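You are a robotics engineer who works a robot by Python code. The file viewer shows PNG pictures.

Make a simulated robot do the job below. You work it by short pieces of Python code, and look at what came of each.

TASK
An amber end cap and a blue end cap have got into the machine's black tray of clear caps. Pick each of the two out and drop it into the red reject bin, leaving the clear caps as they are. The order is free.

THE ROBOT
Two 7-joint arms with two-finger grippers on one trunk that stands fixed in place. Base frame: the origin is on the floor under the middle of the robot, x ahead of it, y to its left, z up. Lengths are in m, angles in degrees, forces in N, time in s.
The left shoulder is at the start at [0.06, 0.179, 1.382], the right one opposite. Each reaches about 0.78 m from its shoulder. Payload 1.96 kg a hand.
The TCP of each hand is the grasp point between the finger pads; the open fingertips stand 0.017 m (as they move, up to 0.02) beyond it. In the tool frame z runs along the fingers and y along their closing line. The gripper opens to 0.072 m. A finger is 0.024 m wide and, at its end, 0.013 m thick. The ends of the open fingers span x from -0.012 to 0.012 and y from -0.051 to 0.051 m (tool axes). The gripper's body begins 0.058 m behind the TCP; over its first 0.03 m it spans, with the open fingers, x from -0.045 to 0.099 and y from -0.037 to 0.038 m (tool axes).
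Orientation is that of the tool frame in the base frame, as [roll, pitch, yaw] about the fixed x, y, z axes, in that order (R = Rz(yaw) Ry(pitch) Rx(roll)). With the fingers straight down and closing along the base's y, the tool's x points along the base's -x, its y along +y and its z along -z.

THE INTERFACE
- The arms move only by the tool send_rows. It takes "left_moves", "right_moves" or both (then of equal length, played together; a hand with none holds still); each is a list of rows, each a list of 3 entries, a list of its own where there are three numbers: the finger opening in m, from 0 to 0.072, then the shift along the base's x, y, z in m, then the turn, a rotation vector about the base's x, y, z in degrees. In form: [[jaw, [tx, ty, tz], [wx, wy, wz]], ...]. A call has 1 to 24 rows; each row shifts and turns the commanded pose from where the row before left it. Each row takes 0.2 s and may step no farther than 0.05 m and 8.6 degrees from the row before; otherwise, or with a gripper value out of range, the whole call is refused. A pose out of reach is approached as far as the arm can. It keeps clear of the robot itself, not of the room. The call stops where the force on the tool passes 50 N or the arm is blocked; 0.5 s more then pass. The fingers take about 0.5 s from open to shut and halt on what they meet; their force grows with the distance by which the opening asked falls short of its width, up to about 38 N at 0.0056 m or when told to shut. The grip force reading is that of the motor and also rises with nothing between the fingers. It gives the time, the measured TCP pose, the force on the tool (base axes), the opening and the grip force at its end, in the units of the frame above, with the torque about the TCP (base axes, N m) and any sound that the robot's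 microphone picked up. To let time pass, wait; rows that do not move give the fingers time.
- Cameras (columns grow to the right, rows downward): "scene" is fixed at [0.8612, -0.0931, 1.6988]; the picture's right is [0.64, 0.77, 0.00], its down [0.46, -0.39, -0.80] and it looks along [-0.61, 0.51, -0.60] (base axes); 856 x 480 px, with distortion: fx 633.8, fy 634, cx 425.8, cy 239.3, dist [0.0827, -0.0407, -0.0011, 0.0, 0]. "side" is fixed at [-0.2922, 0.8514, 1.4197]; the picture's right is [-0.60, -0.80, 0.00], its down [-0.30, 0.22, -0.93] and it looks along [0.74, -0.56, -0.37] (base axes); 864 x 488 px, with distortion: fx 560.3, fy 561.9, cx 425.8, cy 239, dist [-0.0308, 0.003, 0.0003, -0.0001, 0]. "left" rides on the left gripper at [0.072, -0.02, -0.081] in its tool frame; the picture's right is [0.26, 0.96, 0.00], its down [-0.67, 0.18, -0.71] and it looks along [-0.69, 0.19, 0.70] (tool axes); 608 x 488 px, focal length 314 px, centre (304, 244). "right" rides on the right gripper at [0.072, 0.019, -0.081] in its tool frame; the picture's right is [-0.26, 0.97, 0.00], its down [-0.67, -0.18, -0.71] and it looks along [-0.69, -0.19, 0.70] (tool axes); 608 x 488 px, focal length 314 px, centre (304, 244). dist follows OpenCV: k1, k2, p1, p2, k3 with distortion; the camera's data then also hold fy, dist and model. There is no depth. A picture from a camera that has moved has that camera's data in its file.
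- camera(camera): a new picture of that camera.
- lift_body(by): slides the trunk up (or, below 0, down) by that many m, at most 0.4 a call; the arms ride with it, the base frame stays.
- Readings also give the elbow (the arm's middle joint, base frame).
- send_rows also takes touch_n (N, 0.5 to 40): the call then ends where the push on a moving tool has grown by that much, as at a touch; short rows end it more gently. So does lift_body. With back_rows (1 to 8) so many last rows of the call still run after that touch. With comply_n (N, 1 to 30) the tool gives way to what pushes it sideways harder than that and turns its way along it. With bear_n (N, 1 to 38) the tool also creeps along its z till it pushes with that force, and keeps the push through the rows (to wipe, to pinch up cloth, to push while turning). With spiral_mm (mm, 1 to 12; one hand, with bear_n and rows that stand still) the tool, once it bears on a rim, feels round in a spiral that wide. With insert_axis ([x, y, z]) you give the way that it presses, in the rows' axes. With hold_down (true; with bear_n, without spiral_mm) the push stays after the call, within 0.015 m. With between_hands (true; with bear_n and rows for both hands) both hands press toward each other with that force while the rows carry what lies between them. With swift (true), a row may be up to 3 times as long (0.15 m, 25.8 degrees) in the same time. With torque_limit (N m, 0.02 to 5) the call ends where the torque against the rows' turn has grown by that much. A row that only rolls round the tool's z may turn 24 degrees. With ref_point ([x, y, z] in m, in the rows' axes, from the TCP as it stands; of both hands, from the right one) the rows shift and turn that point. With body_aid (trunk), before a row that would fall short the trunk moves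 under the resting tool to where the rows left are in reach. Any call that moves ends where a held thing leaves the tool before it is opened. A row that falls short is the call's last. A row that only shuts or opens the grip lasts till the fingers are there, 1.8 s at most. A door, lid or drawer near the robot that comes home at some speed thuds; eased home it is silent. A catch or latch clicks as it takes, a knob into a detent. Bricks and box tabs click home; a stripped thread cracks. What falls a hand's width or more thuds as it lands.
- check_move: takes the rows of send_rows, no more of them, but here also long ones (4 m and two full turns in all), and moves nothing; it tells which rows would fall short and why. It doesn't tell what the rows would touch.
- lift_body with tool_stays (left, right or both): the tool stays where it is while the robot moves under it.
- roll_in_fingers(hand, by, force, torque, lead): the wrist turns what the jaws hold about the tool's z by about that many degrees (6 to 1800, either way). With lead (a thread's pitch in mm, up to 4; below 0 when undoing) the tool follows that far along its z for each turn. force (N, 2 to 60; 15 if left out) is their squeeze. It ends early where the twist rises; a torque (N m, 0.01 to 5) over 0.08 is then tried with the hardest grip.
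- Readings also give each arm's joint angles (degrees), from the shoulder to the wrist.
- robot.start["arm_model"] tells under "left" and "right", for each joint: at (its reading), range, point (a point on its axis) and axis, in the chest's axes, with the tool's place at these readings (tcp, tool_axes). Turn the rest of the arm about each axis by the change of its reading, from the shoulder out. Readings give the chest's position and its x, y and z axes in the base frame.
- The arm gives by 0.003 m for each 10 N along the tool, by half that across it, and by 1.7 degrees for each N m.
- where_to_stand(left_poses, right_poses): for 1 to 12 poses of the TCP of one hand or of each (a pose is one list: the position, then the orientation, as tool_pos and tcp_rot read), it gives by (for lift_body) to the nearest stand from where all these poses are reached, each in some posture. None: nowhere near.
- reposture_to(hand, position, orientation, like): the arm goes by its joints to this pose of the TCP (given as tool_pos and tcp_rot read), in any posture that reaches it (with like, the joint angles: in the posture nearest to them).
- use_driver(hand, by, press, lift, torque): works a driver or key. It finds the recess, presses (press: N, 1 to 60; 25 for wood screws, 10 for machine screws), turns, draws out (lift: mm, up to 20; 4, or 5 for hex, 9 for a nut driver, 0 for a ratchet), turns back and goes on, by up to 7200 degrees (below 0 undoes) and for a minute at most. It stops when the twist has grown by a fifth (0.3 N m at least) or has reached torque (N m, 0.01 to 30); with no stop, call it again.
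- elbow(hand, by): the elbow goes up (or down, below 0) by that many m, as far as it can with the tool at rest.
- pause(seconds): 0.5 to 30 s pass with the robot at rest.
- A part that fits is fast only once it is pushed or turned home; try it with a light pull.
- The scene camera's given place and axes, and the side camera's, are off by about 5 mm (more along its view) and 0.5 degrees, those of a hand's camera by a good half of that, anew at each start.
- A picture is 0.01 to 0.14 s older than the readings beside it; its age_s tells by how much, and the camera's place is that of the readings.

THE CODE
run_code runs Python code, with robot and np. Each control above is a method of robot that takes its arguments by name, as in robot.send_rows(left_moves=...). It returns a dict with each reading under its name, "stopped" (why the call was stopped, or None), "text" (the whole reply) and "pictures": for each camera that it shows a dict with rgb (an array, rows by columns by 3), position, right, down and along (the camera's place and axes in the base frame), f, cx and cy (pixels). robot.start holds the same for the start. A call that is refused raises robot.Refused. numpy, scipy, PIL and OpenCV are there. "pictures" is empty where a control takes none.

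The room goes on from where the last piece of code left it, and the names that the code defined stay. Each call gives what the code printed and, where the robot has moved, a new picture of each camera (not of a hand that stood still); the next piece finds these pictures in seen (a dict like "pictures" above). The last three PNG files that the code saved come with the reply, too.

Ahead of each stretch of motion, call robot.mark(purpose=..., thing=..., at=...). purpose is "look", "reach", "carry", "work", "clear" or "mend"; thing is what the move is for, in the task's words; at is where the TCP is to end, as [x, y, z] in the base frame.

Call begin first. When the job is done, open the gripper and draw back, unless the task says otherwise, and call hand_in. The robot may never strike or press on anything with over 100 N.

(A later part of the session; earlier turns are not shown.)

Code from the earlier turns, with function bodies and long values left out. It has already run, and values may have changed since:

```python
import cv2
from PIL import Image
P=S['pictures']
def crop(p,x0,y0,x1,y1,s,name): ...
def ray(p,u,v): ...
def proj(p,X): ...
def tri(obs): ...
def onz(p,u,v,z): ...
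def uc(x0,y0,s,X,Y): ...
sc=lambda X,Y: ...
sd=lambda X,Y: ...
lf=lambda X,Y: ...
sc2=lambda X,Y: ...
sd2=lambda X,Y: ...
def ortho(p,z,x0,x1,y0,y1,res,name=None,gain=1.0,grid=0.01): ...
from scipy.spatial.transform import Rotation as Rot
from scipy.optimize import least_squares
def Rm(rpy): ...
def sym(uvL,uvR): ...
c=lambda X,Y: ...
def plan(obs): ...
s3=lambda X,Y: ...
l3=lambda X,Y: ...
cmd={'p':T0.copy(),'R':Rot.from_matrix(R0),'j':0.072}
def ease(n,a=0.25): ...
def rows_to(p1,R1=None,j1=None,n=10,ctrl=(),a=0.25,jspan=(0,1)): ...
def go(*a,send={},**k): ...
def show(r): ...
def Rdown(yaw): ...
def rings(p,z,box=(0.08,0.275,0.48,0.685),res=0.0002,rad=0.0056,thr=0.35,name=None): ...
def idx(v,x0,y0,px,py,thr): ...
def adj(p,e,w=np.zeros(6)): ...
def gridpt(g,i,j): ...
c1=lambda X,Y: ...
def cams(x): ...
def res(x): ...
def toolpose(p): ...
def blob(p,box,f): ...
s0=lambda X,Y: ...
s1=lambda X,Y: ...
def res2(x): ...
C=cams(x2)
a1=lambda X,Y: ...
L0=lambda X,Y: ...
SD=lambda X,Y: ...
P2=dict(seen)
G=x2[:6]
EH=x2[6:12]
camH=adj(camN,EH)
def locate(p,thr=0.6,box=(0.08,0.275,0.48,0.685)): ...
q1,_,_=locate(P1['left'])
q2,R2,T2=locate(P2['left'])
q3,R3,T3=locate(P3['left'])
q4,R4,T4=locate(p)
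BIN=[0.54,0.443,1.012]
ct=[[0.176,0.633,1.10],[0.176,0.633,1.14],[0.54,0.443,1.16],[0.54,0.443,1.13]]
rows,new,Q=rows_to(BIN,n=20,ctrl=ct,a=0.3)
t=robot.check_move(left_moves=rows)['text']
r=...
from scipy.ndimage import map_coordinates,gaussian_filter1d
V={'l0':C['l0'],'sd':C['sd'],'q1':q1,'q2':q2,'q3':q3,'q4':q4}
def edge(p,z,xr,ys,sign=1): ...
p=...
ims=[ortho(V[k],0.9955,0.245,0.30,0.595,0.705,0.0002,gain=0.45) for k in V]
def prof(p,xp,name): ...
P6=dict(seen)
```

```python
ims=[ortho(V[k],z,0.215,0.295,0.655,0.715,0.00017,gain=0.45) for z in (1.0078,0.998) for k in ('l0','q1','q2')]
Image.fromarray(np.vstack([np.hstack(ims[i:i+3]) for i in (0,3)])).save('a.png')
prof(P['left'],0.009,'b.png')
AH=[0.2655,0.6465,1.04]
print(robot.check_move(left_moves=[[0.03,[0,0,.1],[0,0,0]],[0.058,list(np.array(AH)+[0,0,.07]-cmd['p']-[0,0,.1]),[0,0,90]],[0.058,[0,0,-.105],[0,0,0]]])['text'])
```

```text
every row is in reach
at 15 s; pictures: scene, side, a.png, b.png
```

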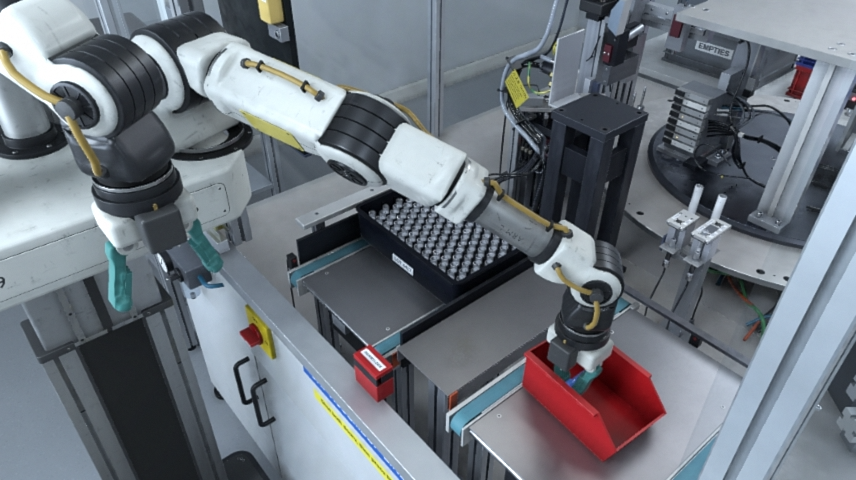

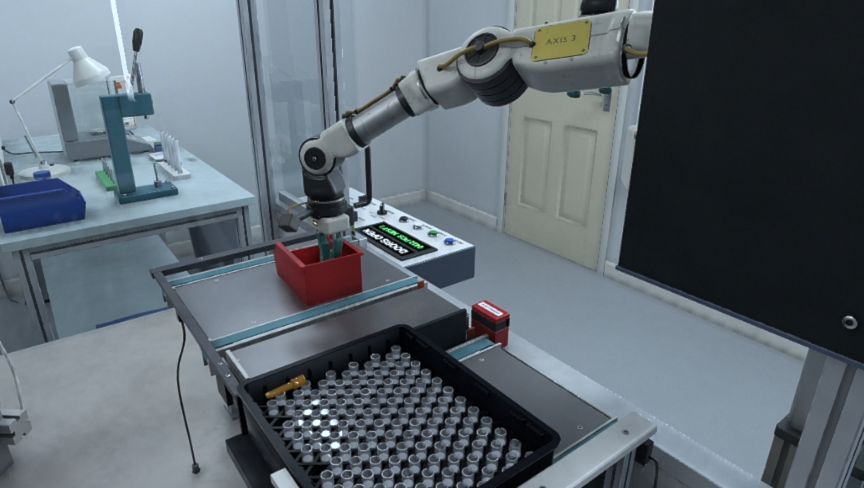

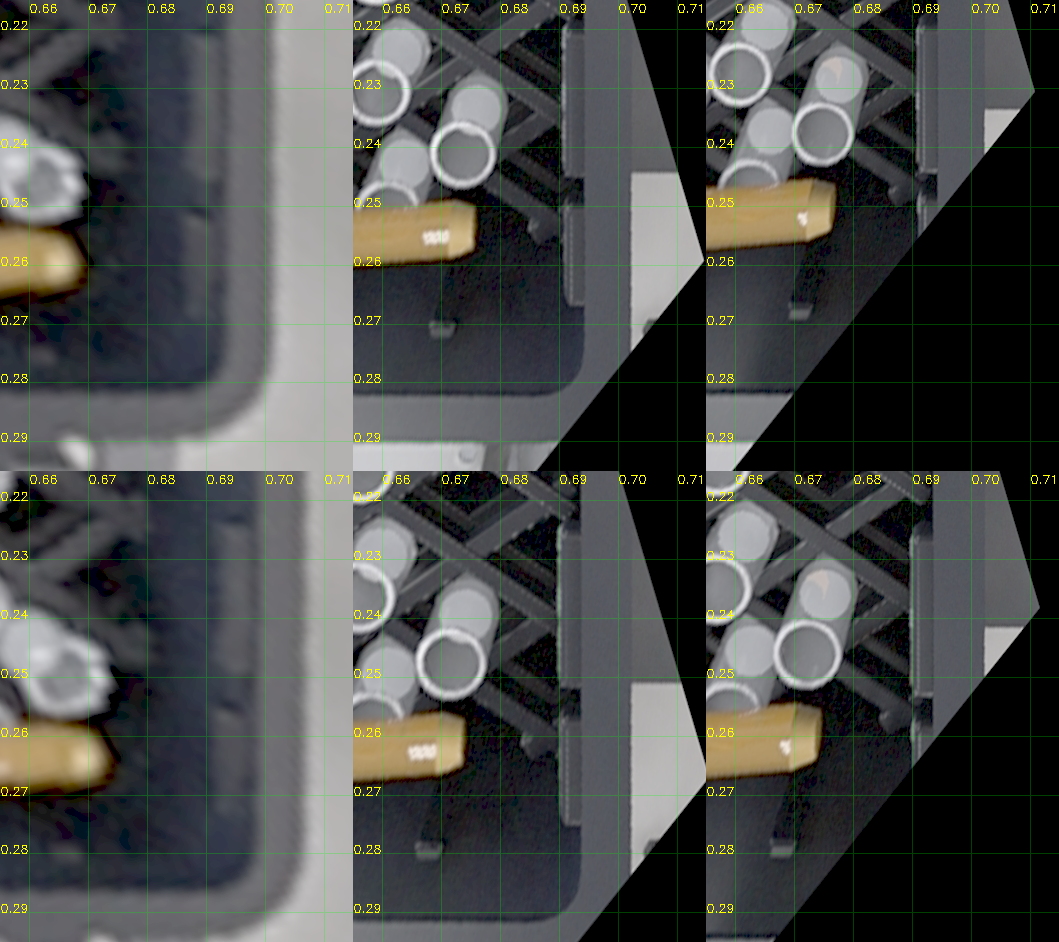

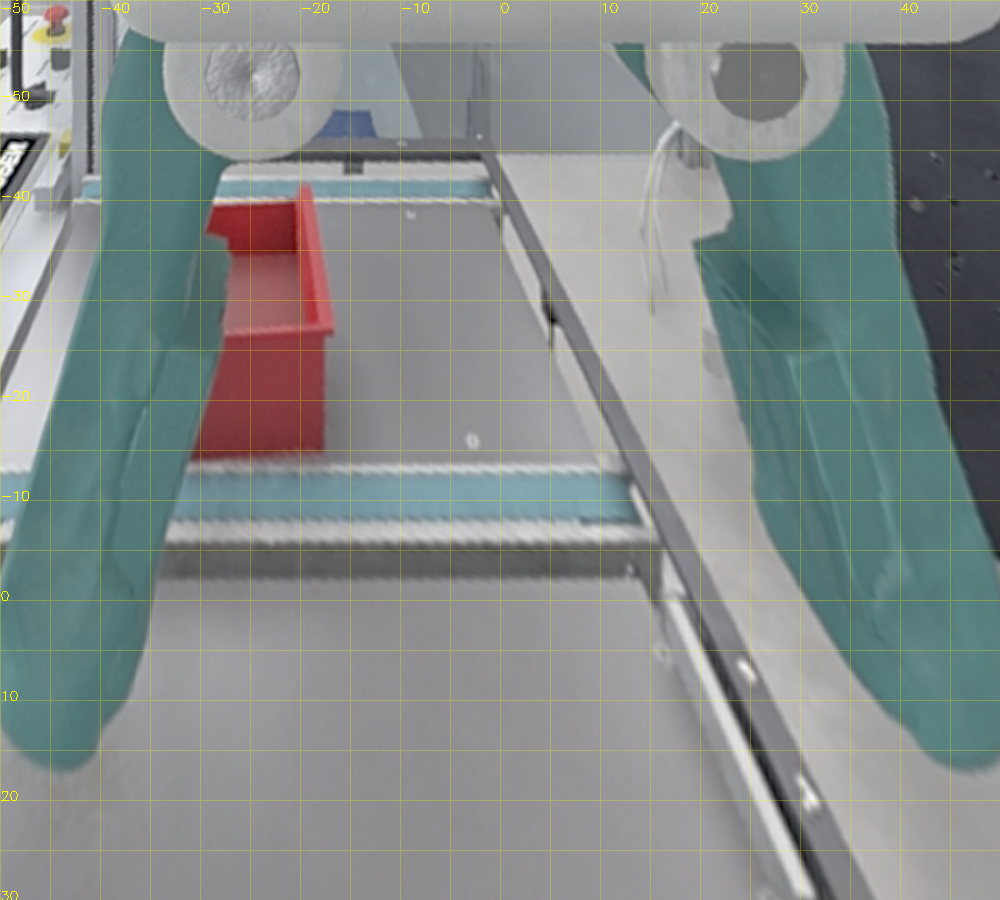

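```python
robot.mark(purpose='clear',thing='blue end cap',at=BIN)
r=robot.send_rows(left_moves=[[0.028,[0,0,0],[0,0,0]]]);cmd['j']=0.028;show(r)
Image.fromarray(robot.camera(camera='left')['pictures']['left']['rgb']).save('a.png')
AH=[0.2665,0.647,1.04]
ct=[[0.54,0.443,1.12],[0.54,0.443,1.15],[AH[0],AH[1],1.14],[AH[0],AH[1],1.10]]
rows,new,Q=rows_to(AH,Rdown(1),0.056,n=18,ctrl=ct,a=0.3,jspan=(0.2,0.8));print(Q)
robot.mark(purpose='reach',thing='amber end cap',at=[0.2665,0.647,1.006])
r=go(AH,Rdown(1),0.056,n=18,ctrl=ct,a=0.3,jspan=(0.2,0.8))
```

```text
{'stopped': None, 'clock': 15.7, 'left_tool_pos': [0.5396, 0.4412, 1.0129], 'left_tcp_rot': [-179.8, 0.1, 91.4], 'left_force': [0.4, -0.2, 0.6], 'left_mean force': [-0.25, -0.12, -0.06], 'left_wrist_torque': [0.0, -0.02, 0.03], 'left_width': 0.028, 'left_finger_force': 0.1, 'left_joint angles': [16.6, 91.7, -35.2, 37.7, -137.4, -58.6, 50.2], 'left_elbow': [0.3118, 0.2731, 1.3426], "left joints allow a turn about the tool's z of": [230.0, -120.0], 'chest position': [0.0033, 0.0015, 1.3815]}
[]
[[0.54   0.443  1.012 ]
 [0.54   0.443  1.0167]
 [0.5399 0.4431 1.0304]
 [0.5386 0.444  1.0519]
 [0.5321 0.4489 1.0781]
 [0.5152 0.4615 1.1009]
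 [0.4917 0.479  1.1145]
 [0.4665 0.4979 1.1219]
 [0.4406 0.5171 1.1256]
 [0.4147 0.5365 1.1268]
 [0.3887 0.5559 1.1259]
 [0.3628 0.5752 1.1229]
 [0.3371 0.5943 1.1178]
 [0.312  0.6131 1.1096]
 [0.2891 0.6302 1.097 ]
 [0.2729 0.6422 1.0785]
 [0.2672 0.6465 1.0584]
 [0.2665 0.647  1.0447]
 [0.2665 0.647  1.04  ]]
{'stopped': None, 'clock': 19.7, 'left_tool_pos': [0.2647, 0.646, 1.0401], 'left_tcp_rot': [-179.6, 0.0, -179.4], 'left_force': [0.3, 0.3, -0.3], 'left_wrist_torque': [-0.03, 0.01, 0.0], 'left_width': 0.0545, 'left_finger_force': 0.0, 'left_joint angles': [42.1, 81.6, -43.9, 64.4, -122.6, -54.7, 88.3], 'left_elbow': [0.2455, 0.3763, 1.3987], "left joints allow a turn about the tool's z of": [270.0, -80.0], 'chest position': [-0.0002, 0.0022, 1.3814]}
[]
at 20 s; pictures: scene, left, side, a.png
```

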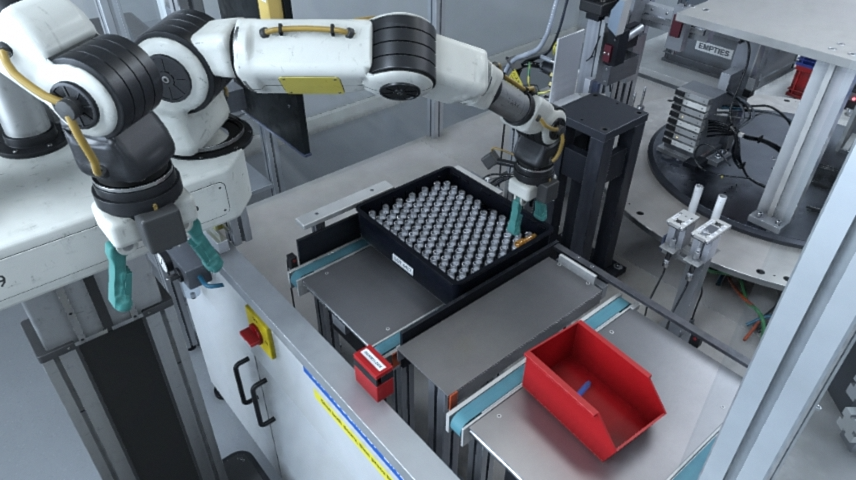

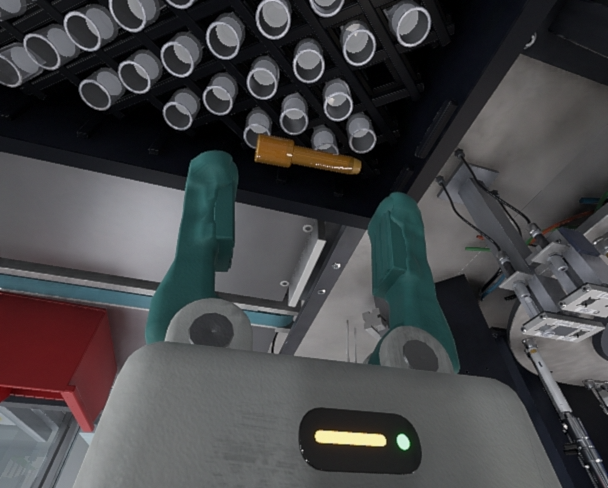

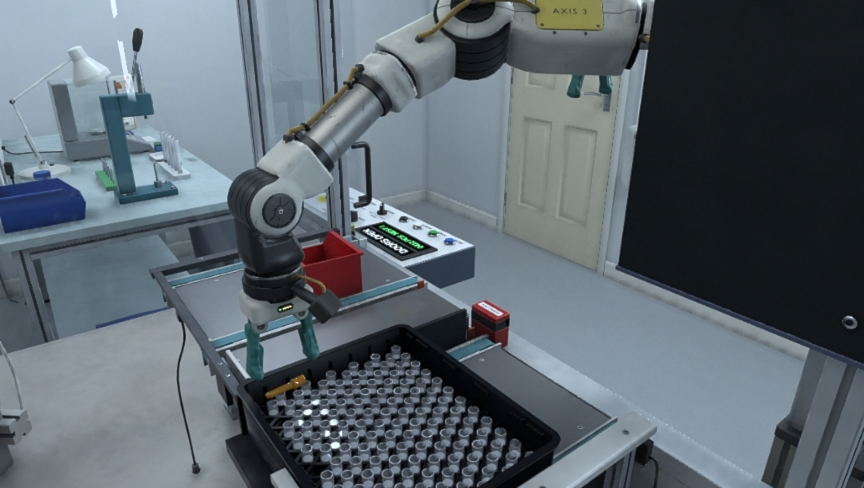

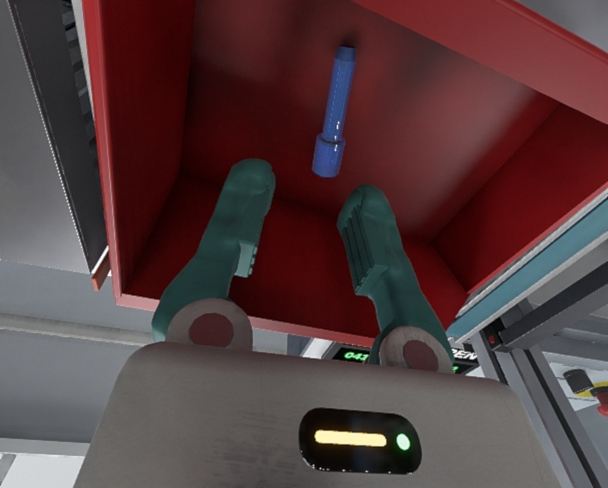

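```python
P7=dict(seen)
q7,R7,T7=locate(P7['left'],box=(0.17,0.275,0.48,0.685))
ortho(q7,0.9955,0.235,0.30,0.595,0.705,0.0001,'a.png',gain=0.5,grid=0.005)
prof(P7['left'],0.009,'b.png')
crop(P7['side'],230,300,340,420,8,'c.png')
```

```text
n 18 w [  0.7459   3.1627   1.7082 -22.6998   4.5249  -5.6881] rms 5.363375031525454 tool [0.2656 0.6472 1.0403] [-178.495    -0.3347 -179.6943] raw [0.2651 0.6463 1.0394]
at 20 s; pictures: a.png, b.png, c.png
```

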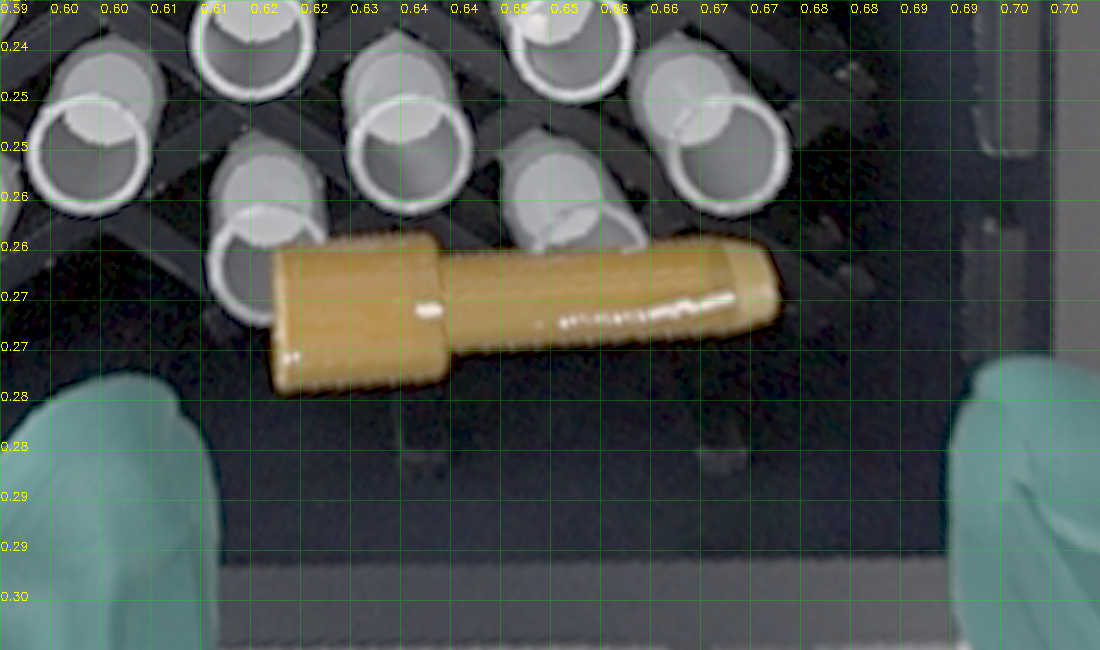

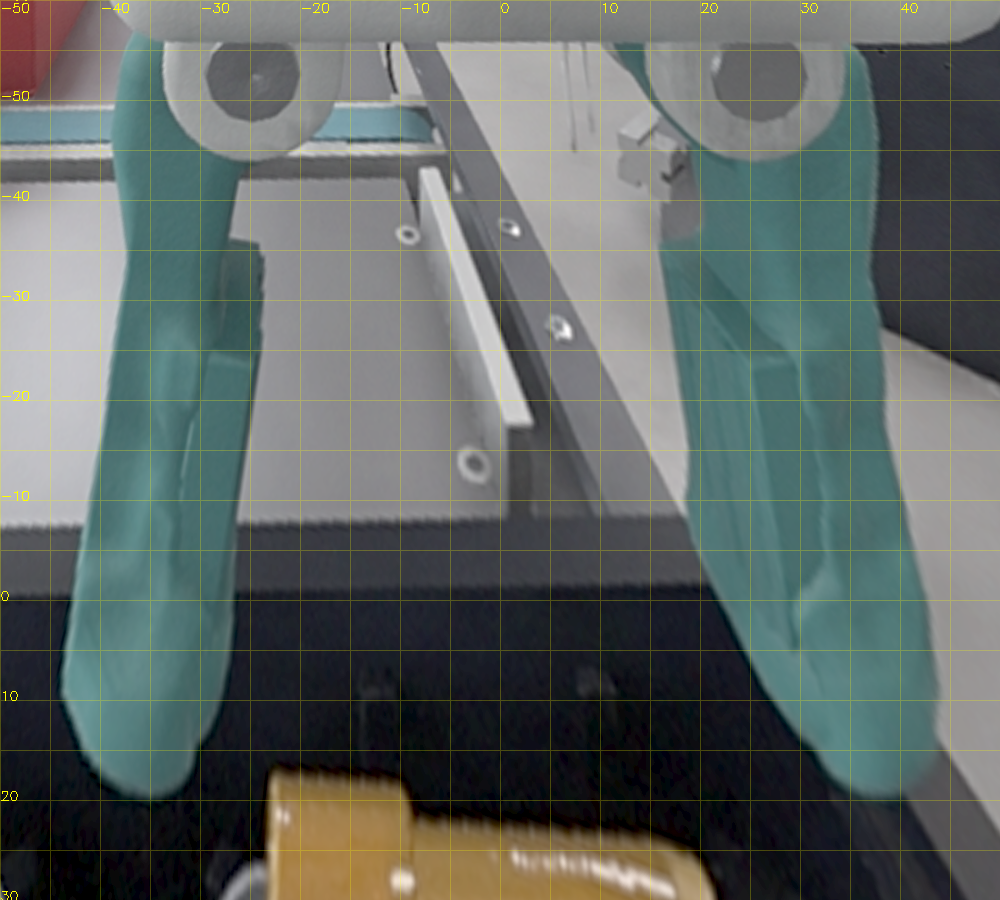

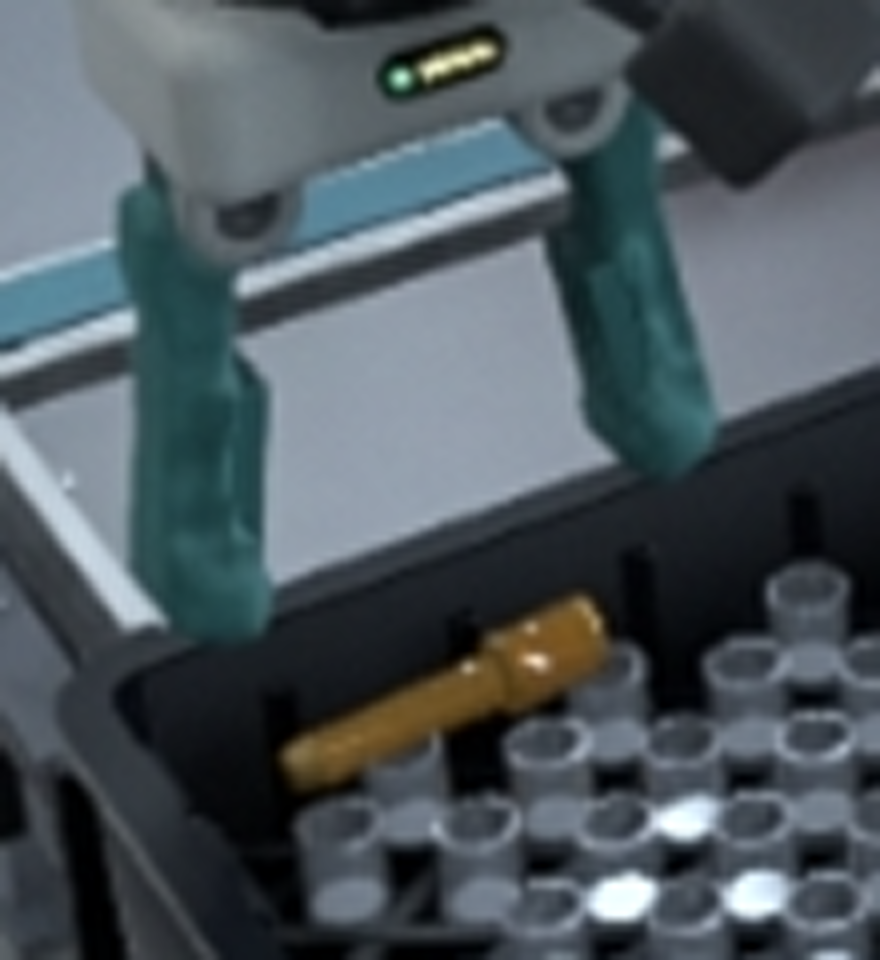

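```python
def locate(p,thr=0.55,box=(0.17,0.275,0.48,0.685),verbose=False):
    w=np.zeros(6)
    for it in range(3):
        v=rings(adj(p,EH,w),G[2],box=box,rad=0.0059,thr=0.45,name='r.png' if verbose else None);o=idx(v,G[0],G[1],G[4],G[5],thr)
        o=o[(o[:,2]>20)&(o[:,3]>18)]
        s=least_squares(lambda w:np.r_[((proj(adj(p,EH,w),gridpt(G,o[:,0],o[:,1]))-o[:,2:])/.5).ravel(),w[:3]/.002,w[3:]/.003],w,x_scale=1e-3,loss='soft_l1');w=s.x
    if verbose: print(np.c_[o,s.fun[:-6].reshape(-1,2)*.5])
    R,T=toolpose(adj(p,np.zeros(6),w));print('n',len(o),'w',w*1000,'rms',np.std(s.fun),'tool',T,Rot.from_matrix(R).as_euler('xyz',degrees=True),'raw',toolpose(p)[1])
    return adj(p,EH,w),R,T
q7,R7,T7=locate(P7['left'],verbose=True)
ortho(q7,0.9955,0.235,0.30,0.595,0.705,0.0001,'a.png',gain=0.5,grid=0.01)
for nm,q in {'+in':[0,.028,.011],'+out':[0,.0435,.010],'-in':[0,-.028,.011],'-out':[0,-.0435,.01]}.items(): print(nm,R7@q+T7)
```

```text
[[  4.       0.     412.9644  27.2545   0.0161  -0.1281]
 [  5.      -1.     358.5959  47.1997  -0.087    0.3502]
 [  5.      -3.     272.9593  19.2025  -0.217   -0.455 ]
 [  6.      -2.     308.1845  65.6932  -0.0842   0.7568]
 [  6.      -4.     222.5211  40.1956   0.3919  -0.3656]
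 [  7.      -3.     261.7062  83.5244  -0.3896   0.4667]
 [  7.      -7.      82.1103  31.7577   0.764    0.0994]
 [  7.      -5.     176.9422  59.367   -0.084   -0.0514]
 [  7.      -1.     337.6865 106.166   -0.0588   0.1203]
 [  8.      -8.      41.6622  51.7305  -0.181    0.2258]
 [  8.      -6.     134.1093  77.0189   0.0553   0.3602]
 [  8.      -4.     217.5066 100.3039   0.2736   0.0106]
 [  8.      -2.     293.5471 121.0823   0.0496   0.0284]
 [  8.       0.     362.0699 140.6643   0.5868  -0.6107]
 [  9.      -5.     177.2806 115.7425  -0.1163  -0.1995]
 [  9.      -7.      95.0037  95.0134  -0.5266  -0.8427]]
n 16 w [ 0.0645 -0.3664  1.5731 -0.2808 -0.254   0.0333] rms 0.6863397001240825 tool [0.2652 0.6459 1.0409] [-179.7772   -0.0503 -179.362 ] raw [0.2651 0.6463 1.0394]
+in [0.2649 0.6739 1.0298]
+out [0.2647 0.6894 1.0308]
-in [0.2655 0.6179 1.0301]
-out [0.2656 0.6024 1.0311]
at 20 s; pictures: r.png, a.png
```

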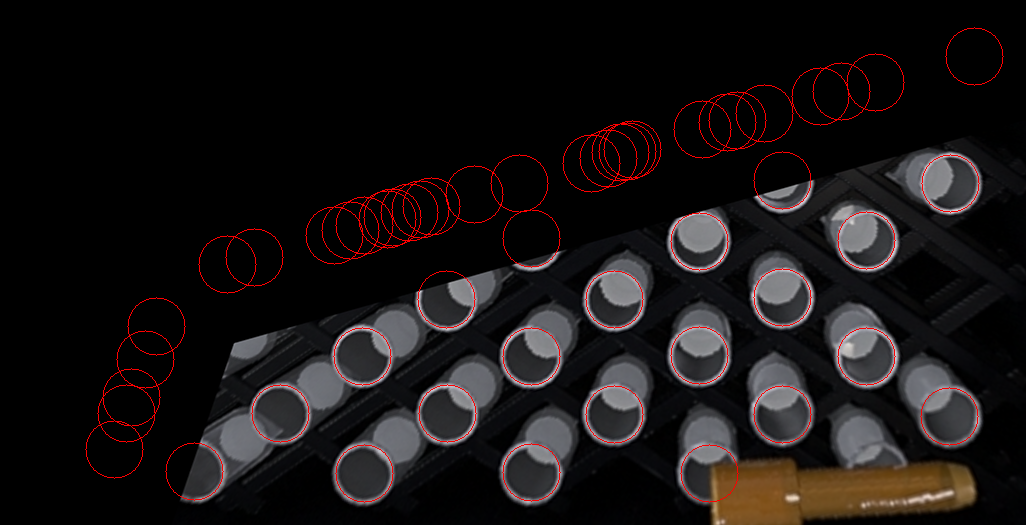

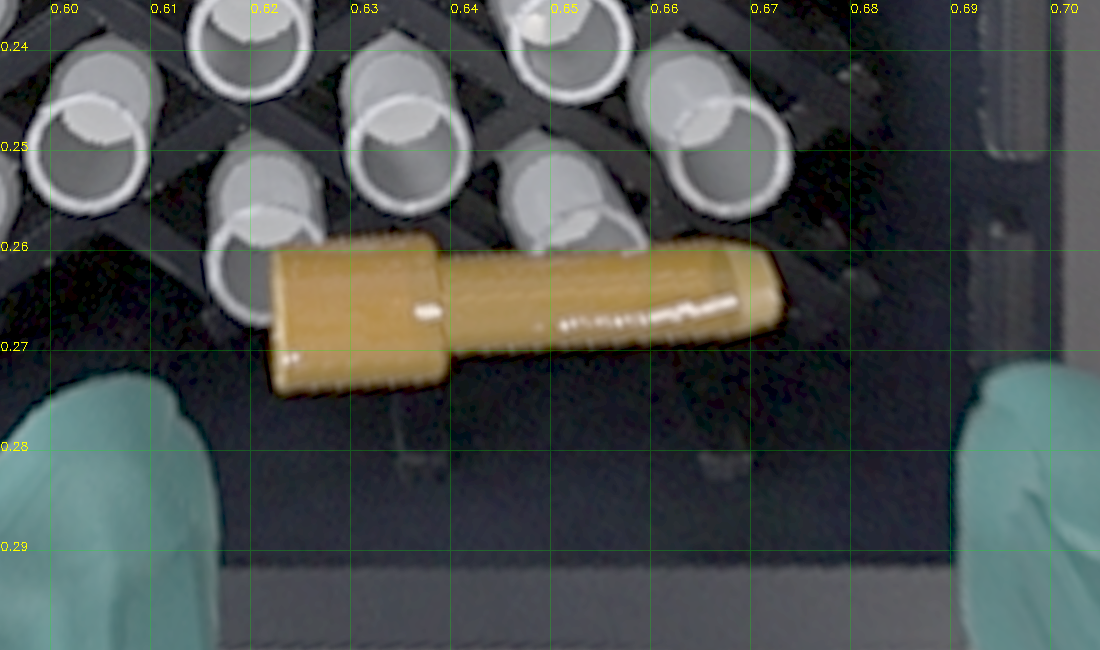

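```python
r=go(cmd['p']+[0,-0.0002,-0.019],n=5,send={'touch_n':2.0})
p=robot.camera(camera='left')['pictures']['left']
q8,R8,T8=locate(p)
for nm,q in {'+in':[0,.028,.011],'+out':[0,.0435,.010],'-in':[0,-.028,.011]}.items(): print(nm,R8@q+T8)
```

```text
{'stopped': None, 'clock': 21.1, 'left_tool_pos': [0.2652, 0.6459, 1.021], 'left_tcp_rot': [-179.7, 0.0, -178.8], 'left_force': [0.3, 0.4, 0.5], 'left_wrist_torque': [0.0, 0.0, 0.03], 'left_width': 0.0545, 'left_finger_force': 0.1, 'left_joint angles': [43.0, 84.7, -43.5, 61.6, -121.7, -54.0, 89.4], 'left_elbow': [0.2414, 0.3818, 1.3818], "left joints allow a turn about the tool's z of": [270.0, -80.0], 'chest position': [-0.0002, 0.0023, 1.3814]}
[]
n 16 w [ 0.7673 -0.1066  2.3393  0.8263  0.1048 -2.0675] rms 0.8229882883860786 tool [0.2653 0.6457 1.0218] [-179.6921    0.0156 -178.9429] raw [0.2645 0.6459 1.0194]
+in [0.2648 0.6736 1.0106]
+out [0.2645 0.6891 1.0115]
-in [0.2659 0.6176 1.0109]
at 21 s; pictures: scene, left, side
```

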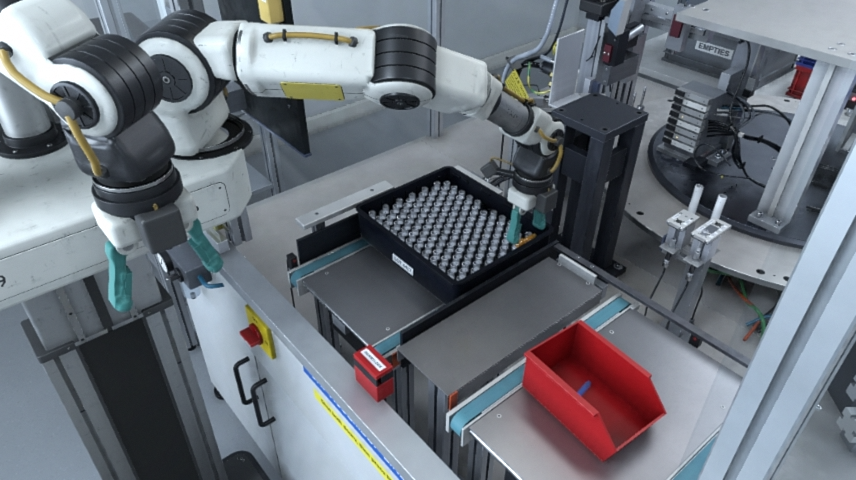

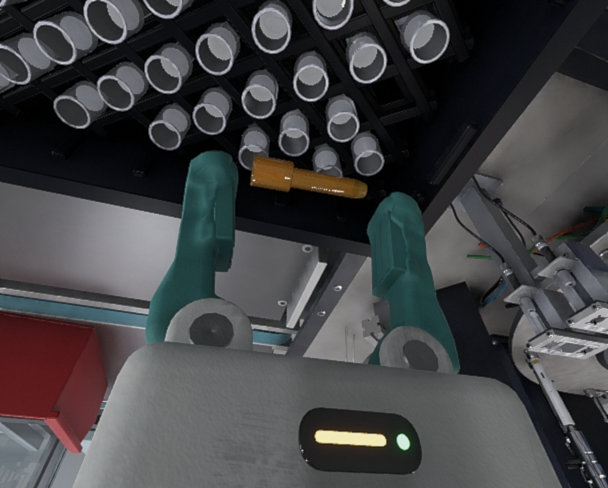

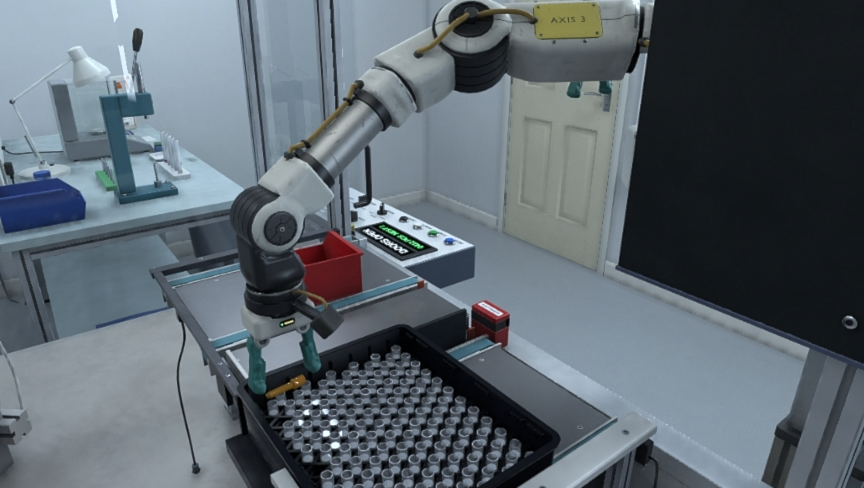

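```python
r=go(cmd['p']+[0,0,-0.0149],n=8,a=0.35,send={'touch_n':2.0})
p=robot.camera(camera='left')['pictures']['left']
q9,R9,T9=locate(p)
crop(p,170,110,450,300,4,'a.png')
crop(robot.camera(camera='side')['pictures']['side'],235,335,335,425,10,'b.png')
```

```text
{'stopped': None, 'clock': 23.0, 'left_tool_pos': [0.2647, 0.6463, 1.0069], 'left_tcp_rot': [-179.7, 0.0, -178.8], 'left_force': [1.2, 0.5, -0.3], 'left_wrist_torque': [0.02, -0.01, -0.01], 'left_width': 0.0545, 'left_finger_force': 0.0, 'left_joint angles': [43.8, 87.3, -43.2, 59.0, -121.2, -53.4, 90.0], 'left_elbow': [0.2363, 0.3801, 1.3688], "left joints allow a turn about the tool's z of": [270.0, -80.0], 'chest position': [-0.0002, 0.0022, 1.3814]}
[]
n 16 w [-0.0745 -0.8361  1.9571  2.151   0.1121 -1.4589] rms 0.953203422137894 tool [0.265  0.6462 1.0067] [-179.7698   -0.0453 -178.9455] raw [0.265  0.6469 1.0047]
at 23 s; pictures: scene, left, side, a.png, b.png
```

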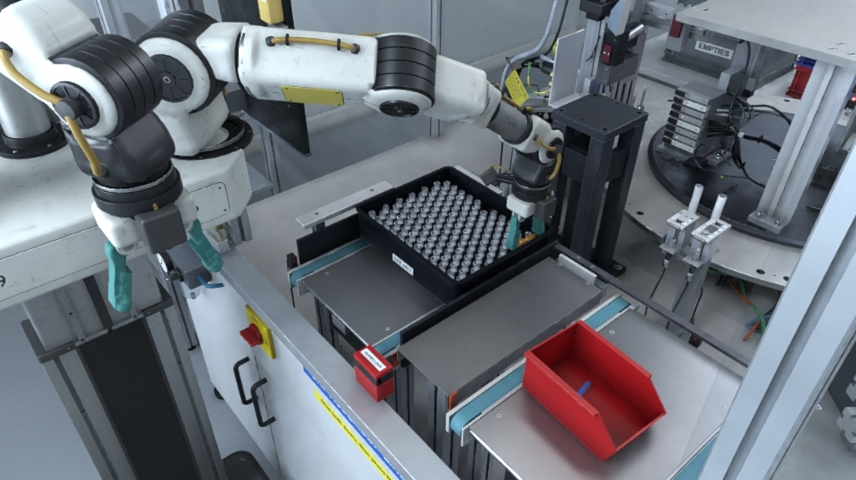

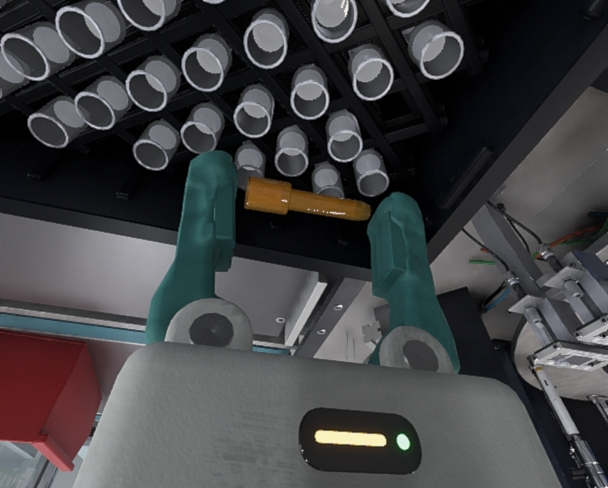

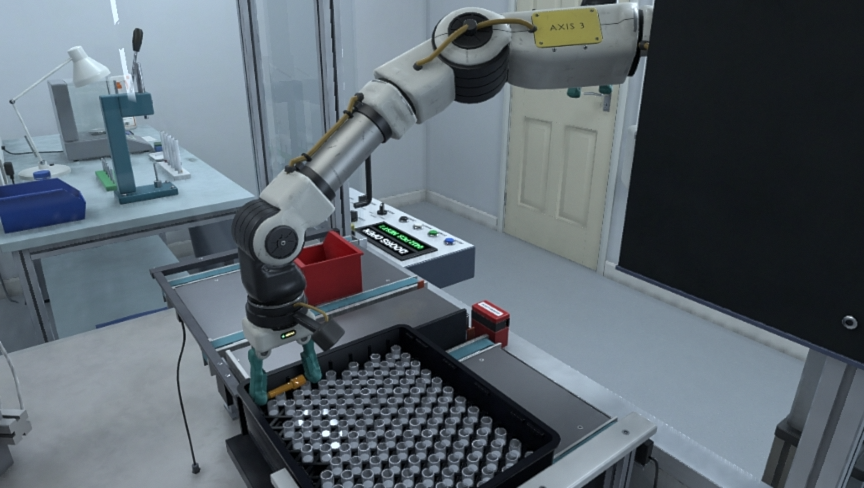

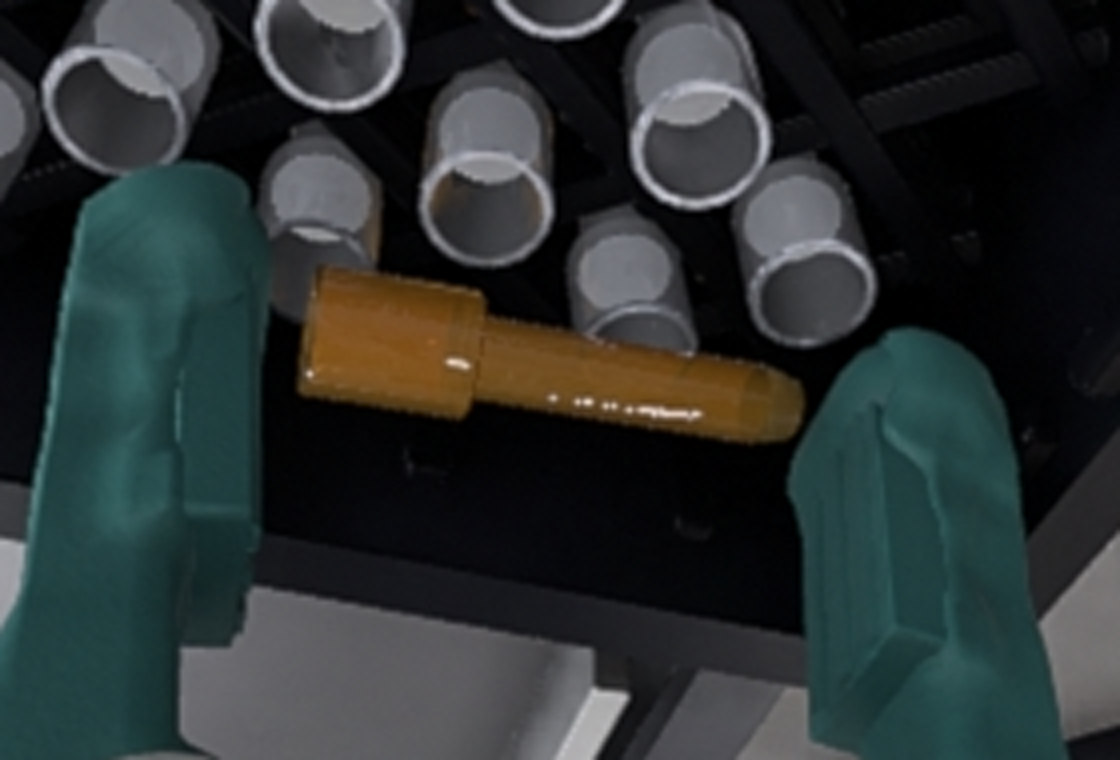

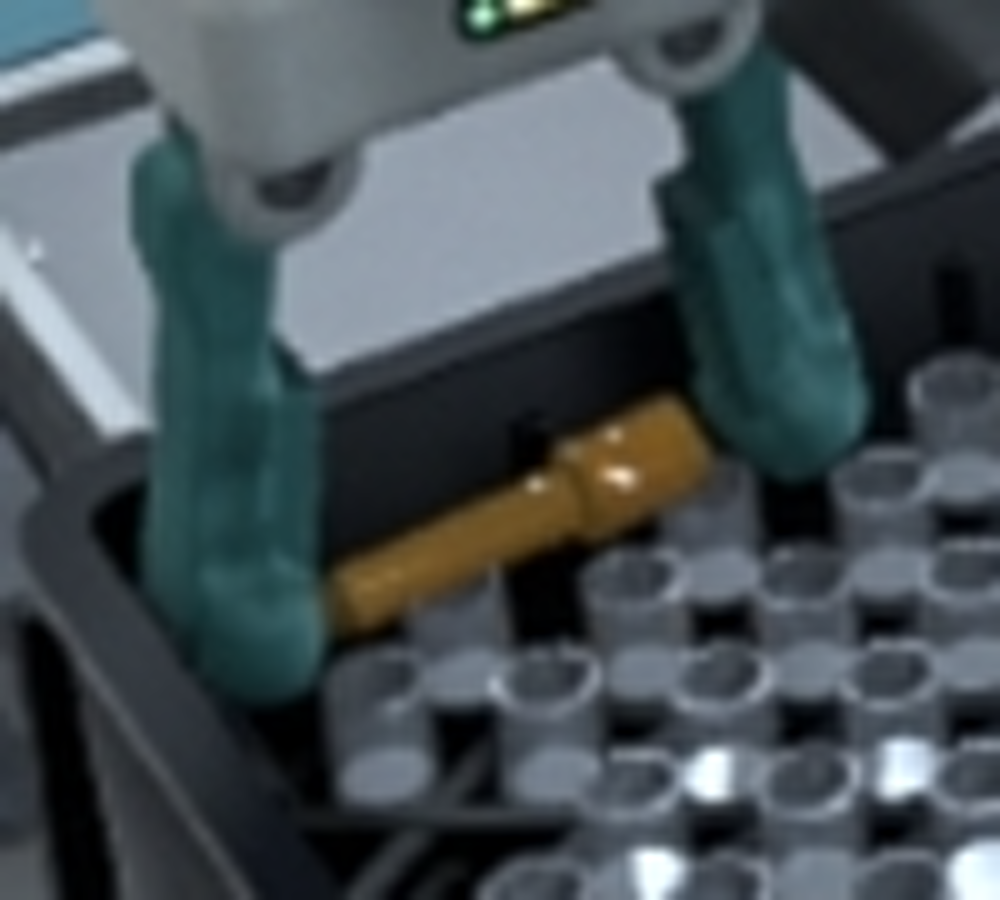

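```python
r=robot.send_rows(left_moves=[[0.0462,[0,0,0],[0,0,0]]]);cmd['j']=0.0462;show(r)
p=robot.camera(camera='left')['pictures']['left']
crop(p,170,110,450,300,4,'a.png')
crop(robot.camera(camera='side')['pictures']['side'],235,335,335,425,10,'b.png')
```

```text
{'stopped': None, 'clock': 24.1, 'left_tool_pos': [0.265, 0.6462, 1.0074], 'left_tcp_rot': [-179.9, 0.1, -178.8], 'left_force': [-0.7, 0.2, 0.9], 'left_mean force': [-0.13, -0.16, 0.45], 'left_wrist_torque': [-0.01, 0.02, 0.0], 'left_width': 0.049, 'left_finger_force': 14.7, 'left_joint angles': [43.8, 87.2, -43.2, 59.2, -121.1, -53.2, 89.9], 'left_elbow': [0.2363, 0.3801, 1.3688], "left joints allow a turn about the tool's z of": [270.0, -80.0], 'chest position': [-0.0003, 0.0019, 1.3814]}
[]
at 24 s; pictures: scene, left, side, a.png, b.png
```

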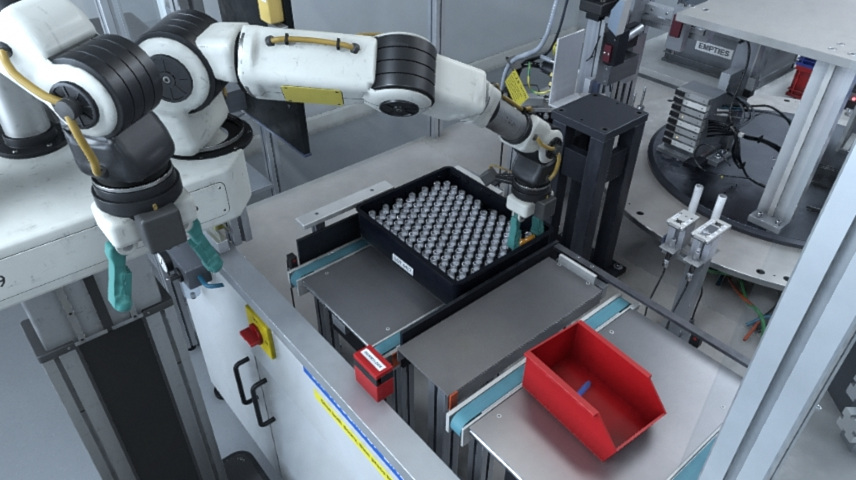

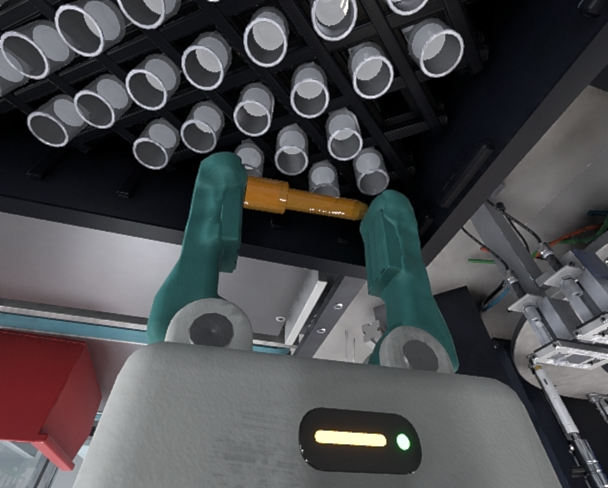

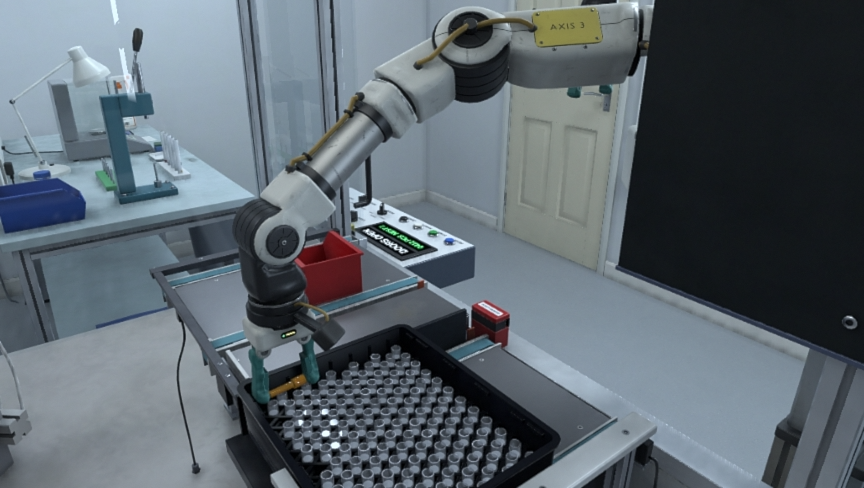

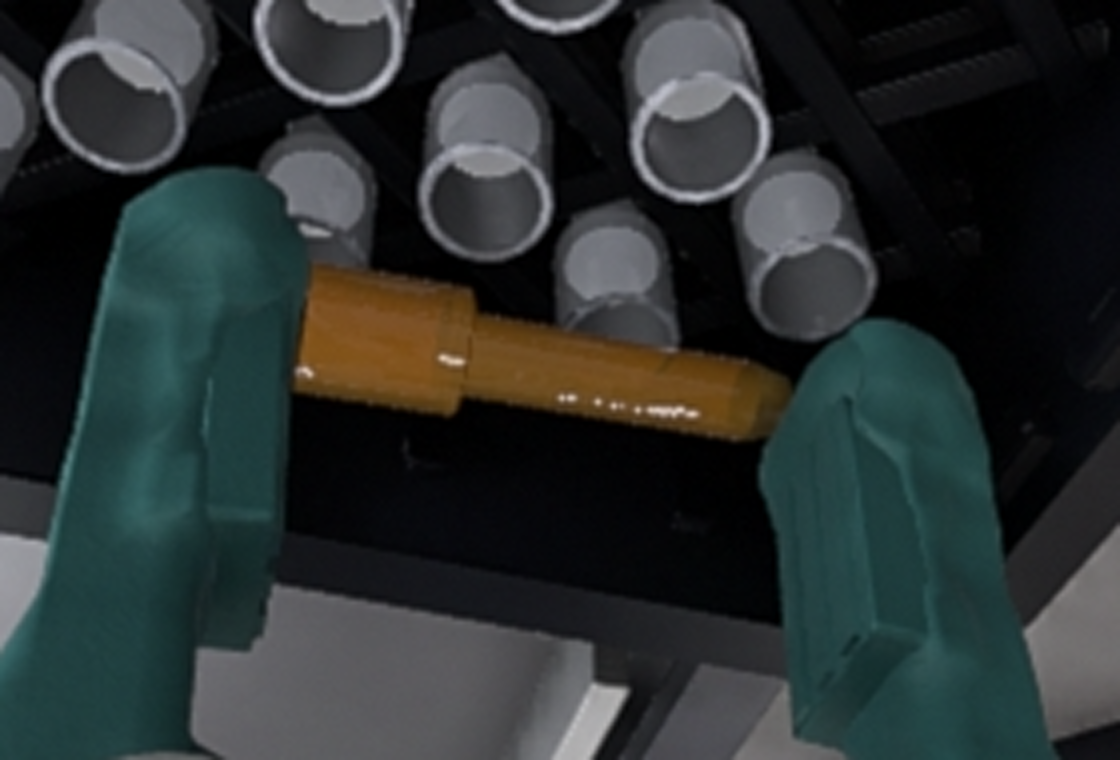

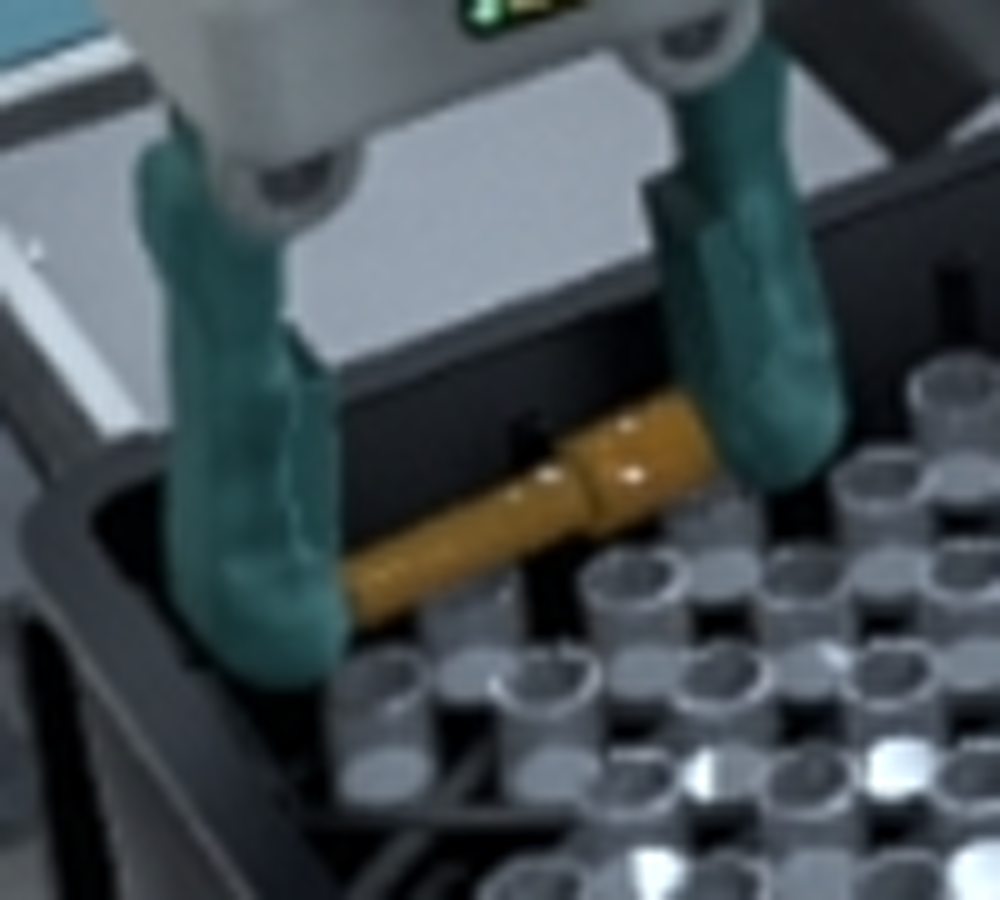

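```python
print('lip',tri([sc2(582,752),sd2(515,238)]),onz(*sc2(830,565),1.0))
pb=dict(P6['left']);pb=adj(pb,EH)
for uv in [(327,168),(346,50)]: print('blue',onz(pb,*uv,0.974))
for uv in [(181,176),(436,241),(560,103)]: print('floor',onz(pb,*uv,0.968))
def rows_to2(p1,R1,n,ctrl,rspan,a=0.3):
    rows,new,Q=rows_to(p1,R1,None,n=n,ctrl=ctrl,a=a)
    s=ease(n,a);u=np.clip((s-rspan[0])/(rspan[1]-rspan[0]),0,1);u=.6*u+.4*u*u*(3-2*u)
    rv=(R1*cmd['R'].inv()).as_rotvec(degrees=True)
    for i in range(n): rows[i][2]=[float(x) for x in rv*(u[i+1]-u[i])]
    return rows,new,Q
B2=[0.577,0.455,1.014];c0=cmd['p']
rows,new,Q=rows_to2(B2,Rdown(-91),22,[[c0[0],c0[1],1.10],[c0[0],c0[1],1.13],[B2[0],B2[1],1.15],[B2[0],B2[1],1.12]],(0.09,0.88))
print(np.c_[Q[1:],[w[2][2] for w in rows]])
print(robot.check_move(left_moves=rows)['text'])
```

```text
lip (array([0.6435, 0.4024, 0.998 ]), [0.8, 0.8]) [0.6502 0.4978 1.    ]
blue [0.5478 0.4435 0.974 ]
blue [0.5383 0.49   0.974 ]
floor [0.4826 0.4154 0.968 ]
floor [0.628  0.4116 0.968 ]
floor [0.6305 0.4961 0.968 ]
[[ 0.2665  0.6468  1.0095 -0.    ]
 [ 0.2666  0.6468  1.0197 -0.    ]
 [ 0.2674  0.6462  1.0358 -0.    ]
 [ 0.2718  0.6435  1.0566 -0.9145]
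 [ 0.2839  0.636   1.0774 -4.2104]
 [ 0.3034  0.624   1.0933 -5.5199]
 [ 0.3262  0.61    1.1042 -6.5276]
 [ 0.3499  0.5953  1.1117 -7.1852]
 [ 0.3741  0.5803  1.117  -7.6658]
 [ 0.3986  0.5652  1.1205 -7.9711]
 [ 0.4231  0.55    1.1226 -8.1011]
 [ 0.4478  0.5348  1.1232 -8.0558]
 [ 0.4724  0.5196  1.1222 -7.8352]
 [ 0.4969  0.5045  1.1193 -7.4394]
 [ 0.521   0.4896  1.1137 -6.8682]
 [ 0.5441  0.4753  1.1037 -6.1202]
 [ 0.563   0.4637  1.087  -5.0402]
 [ 0.5732  0.4574  1.0648 -2.5452]
 [ 0.5763  0.4554  1.0438 -0.    ]
 [ 0.5769  0.455   1.0276 -0.    ]
 [ 0.577   0.455   1.0174 -0.    ]
 [ 0.577   0.455   1.014  -0.    ]]
left hand would fall short: row 18, 19, 20 (row 18: the arm is stretched; short by 0.02 m and 2.0 degrees; the last pose is in reach with the trunk moved by -0.15 m; with body_aid the robot looks for a place from which the rows are in reach)
at 24 s; pictures: scene, side
```

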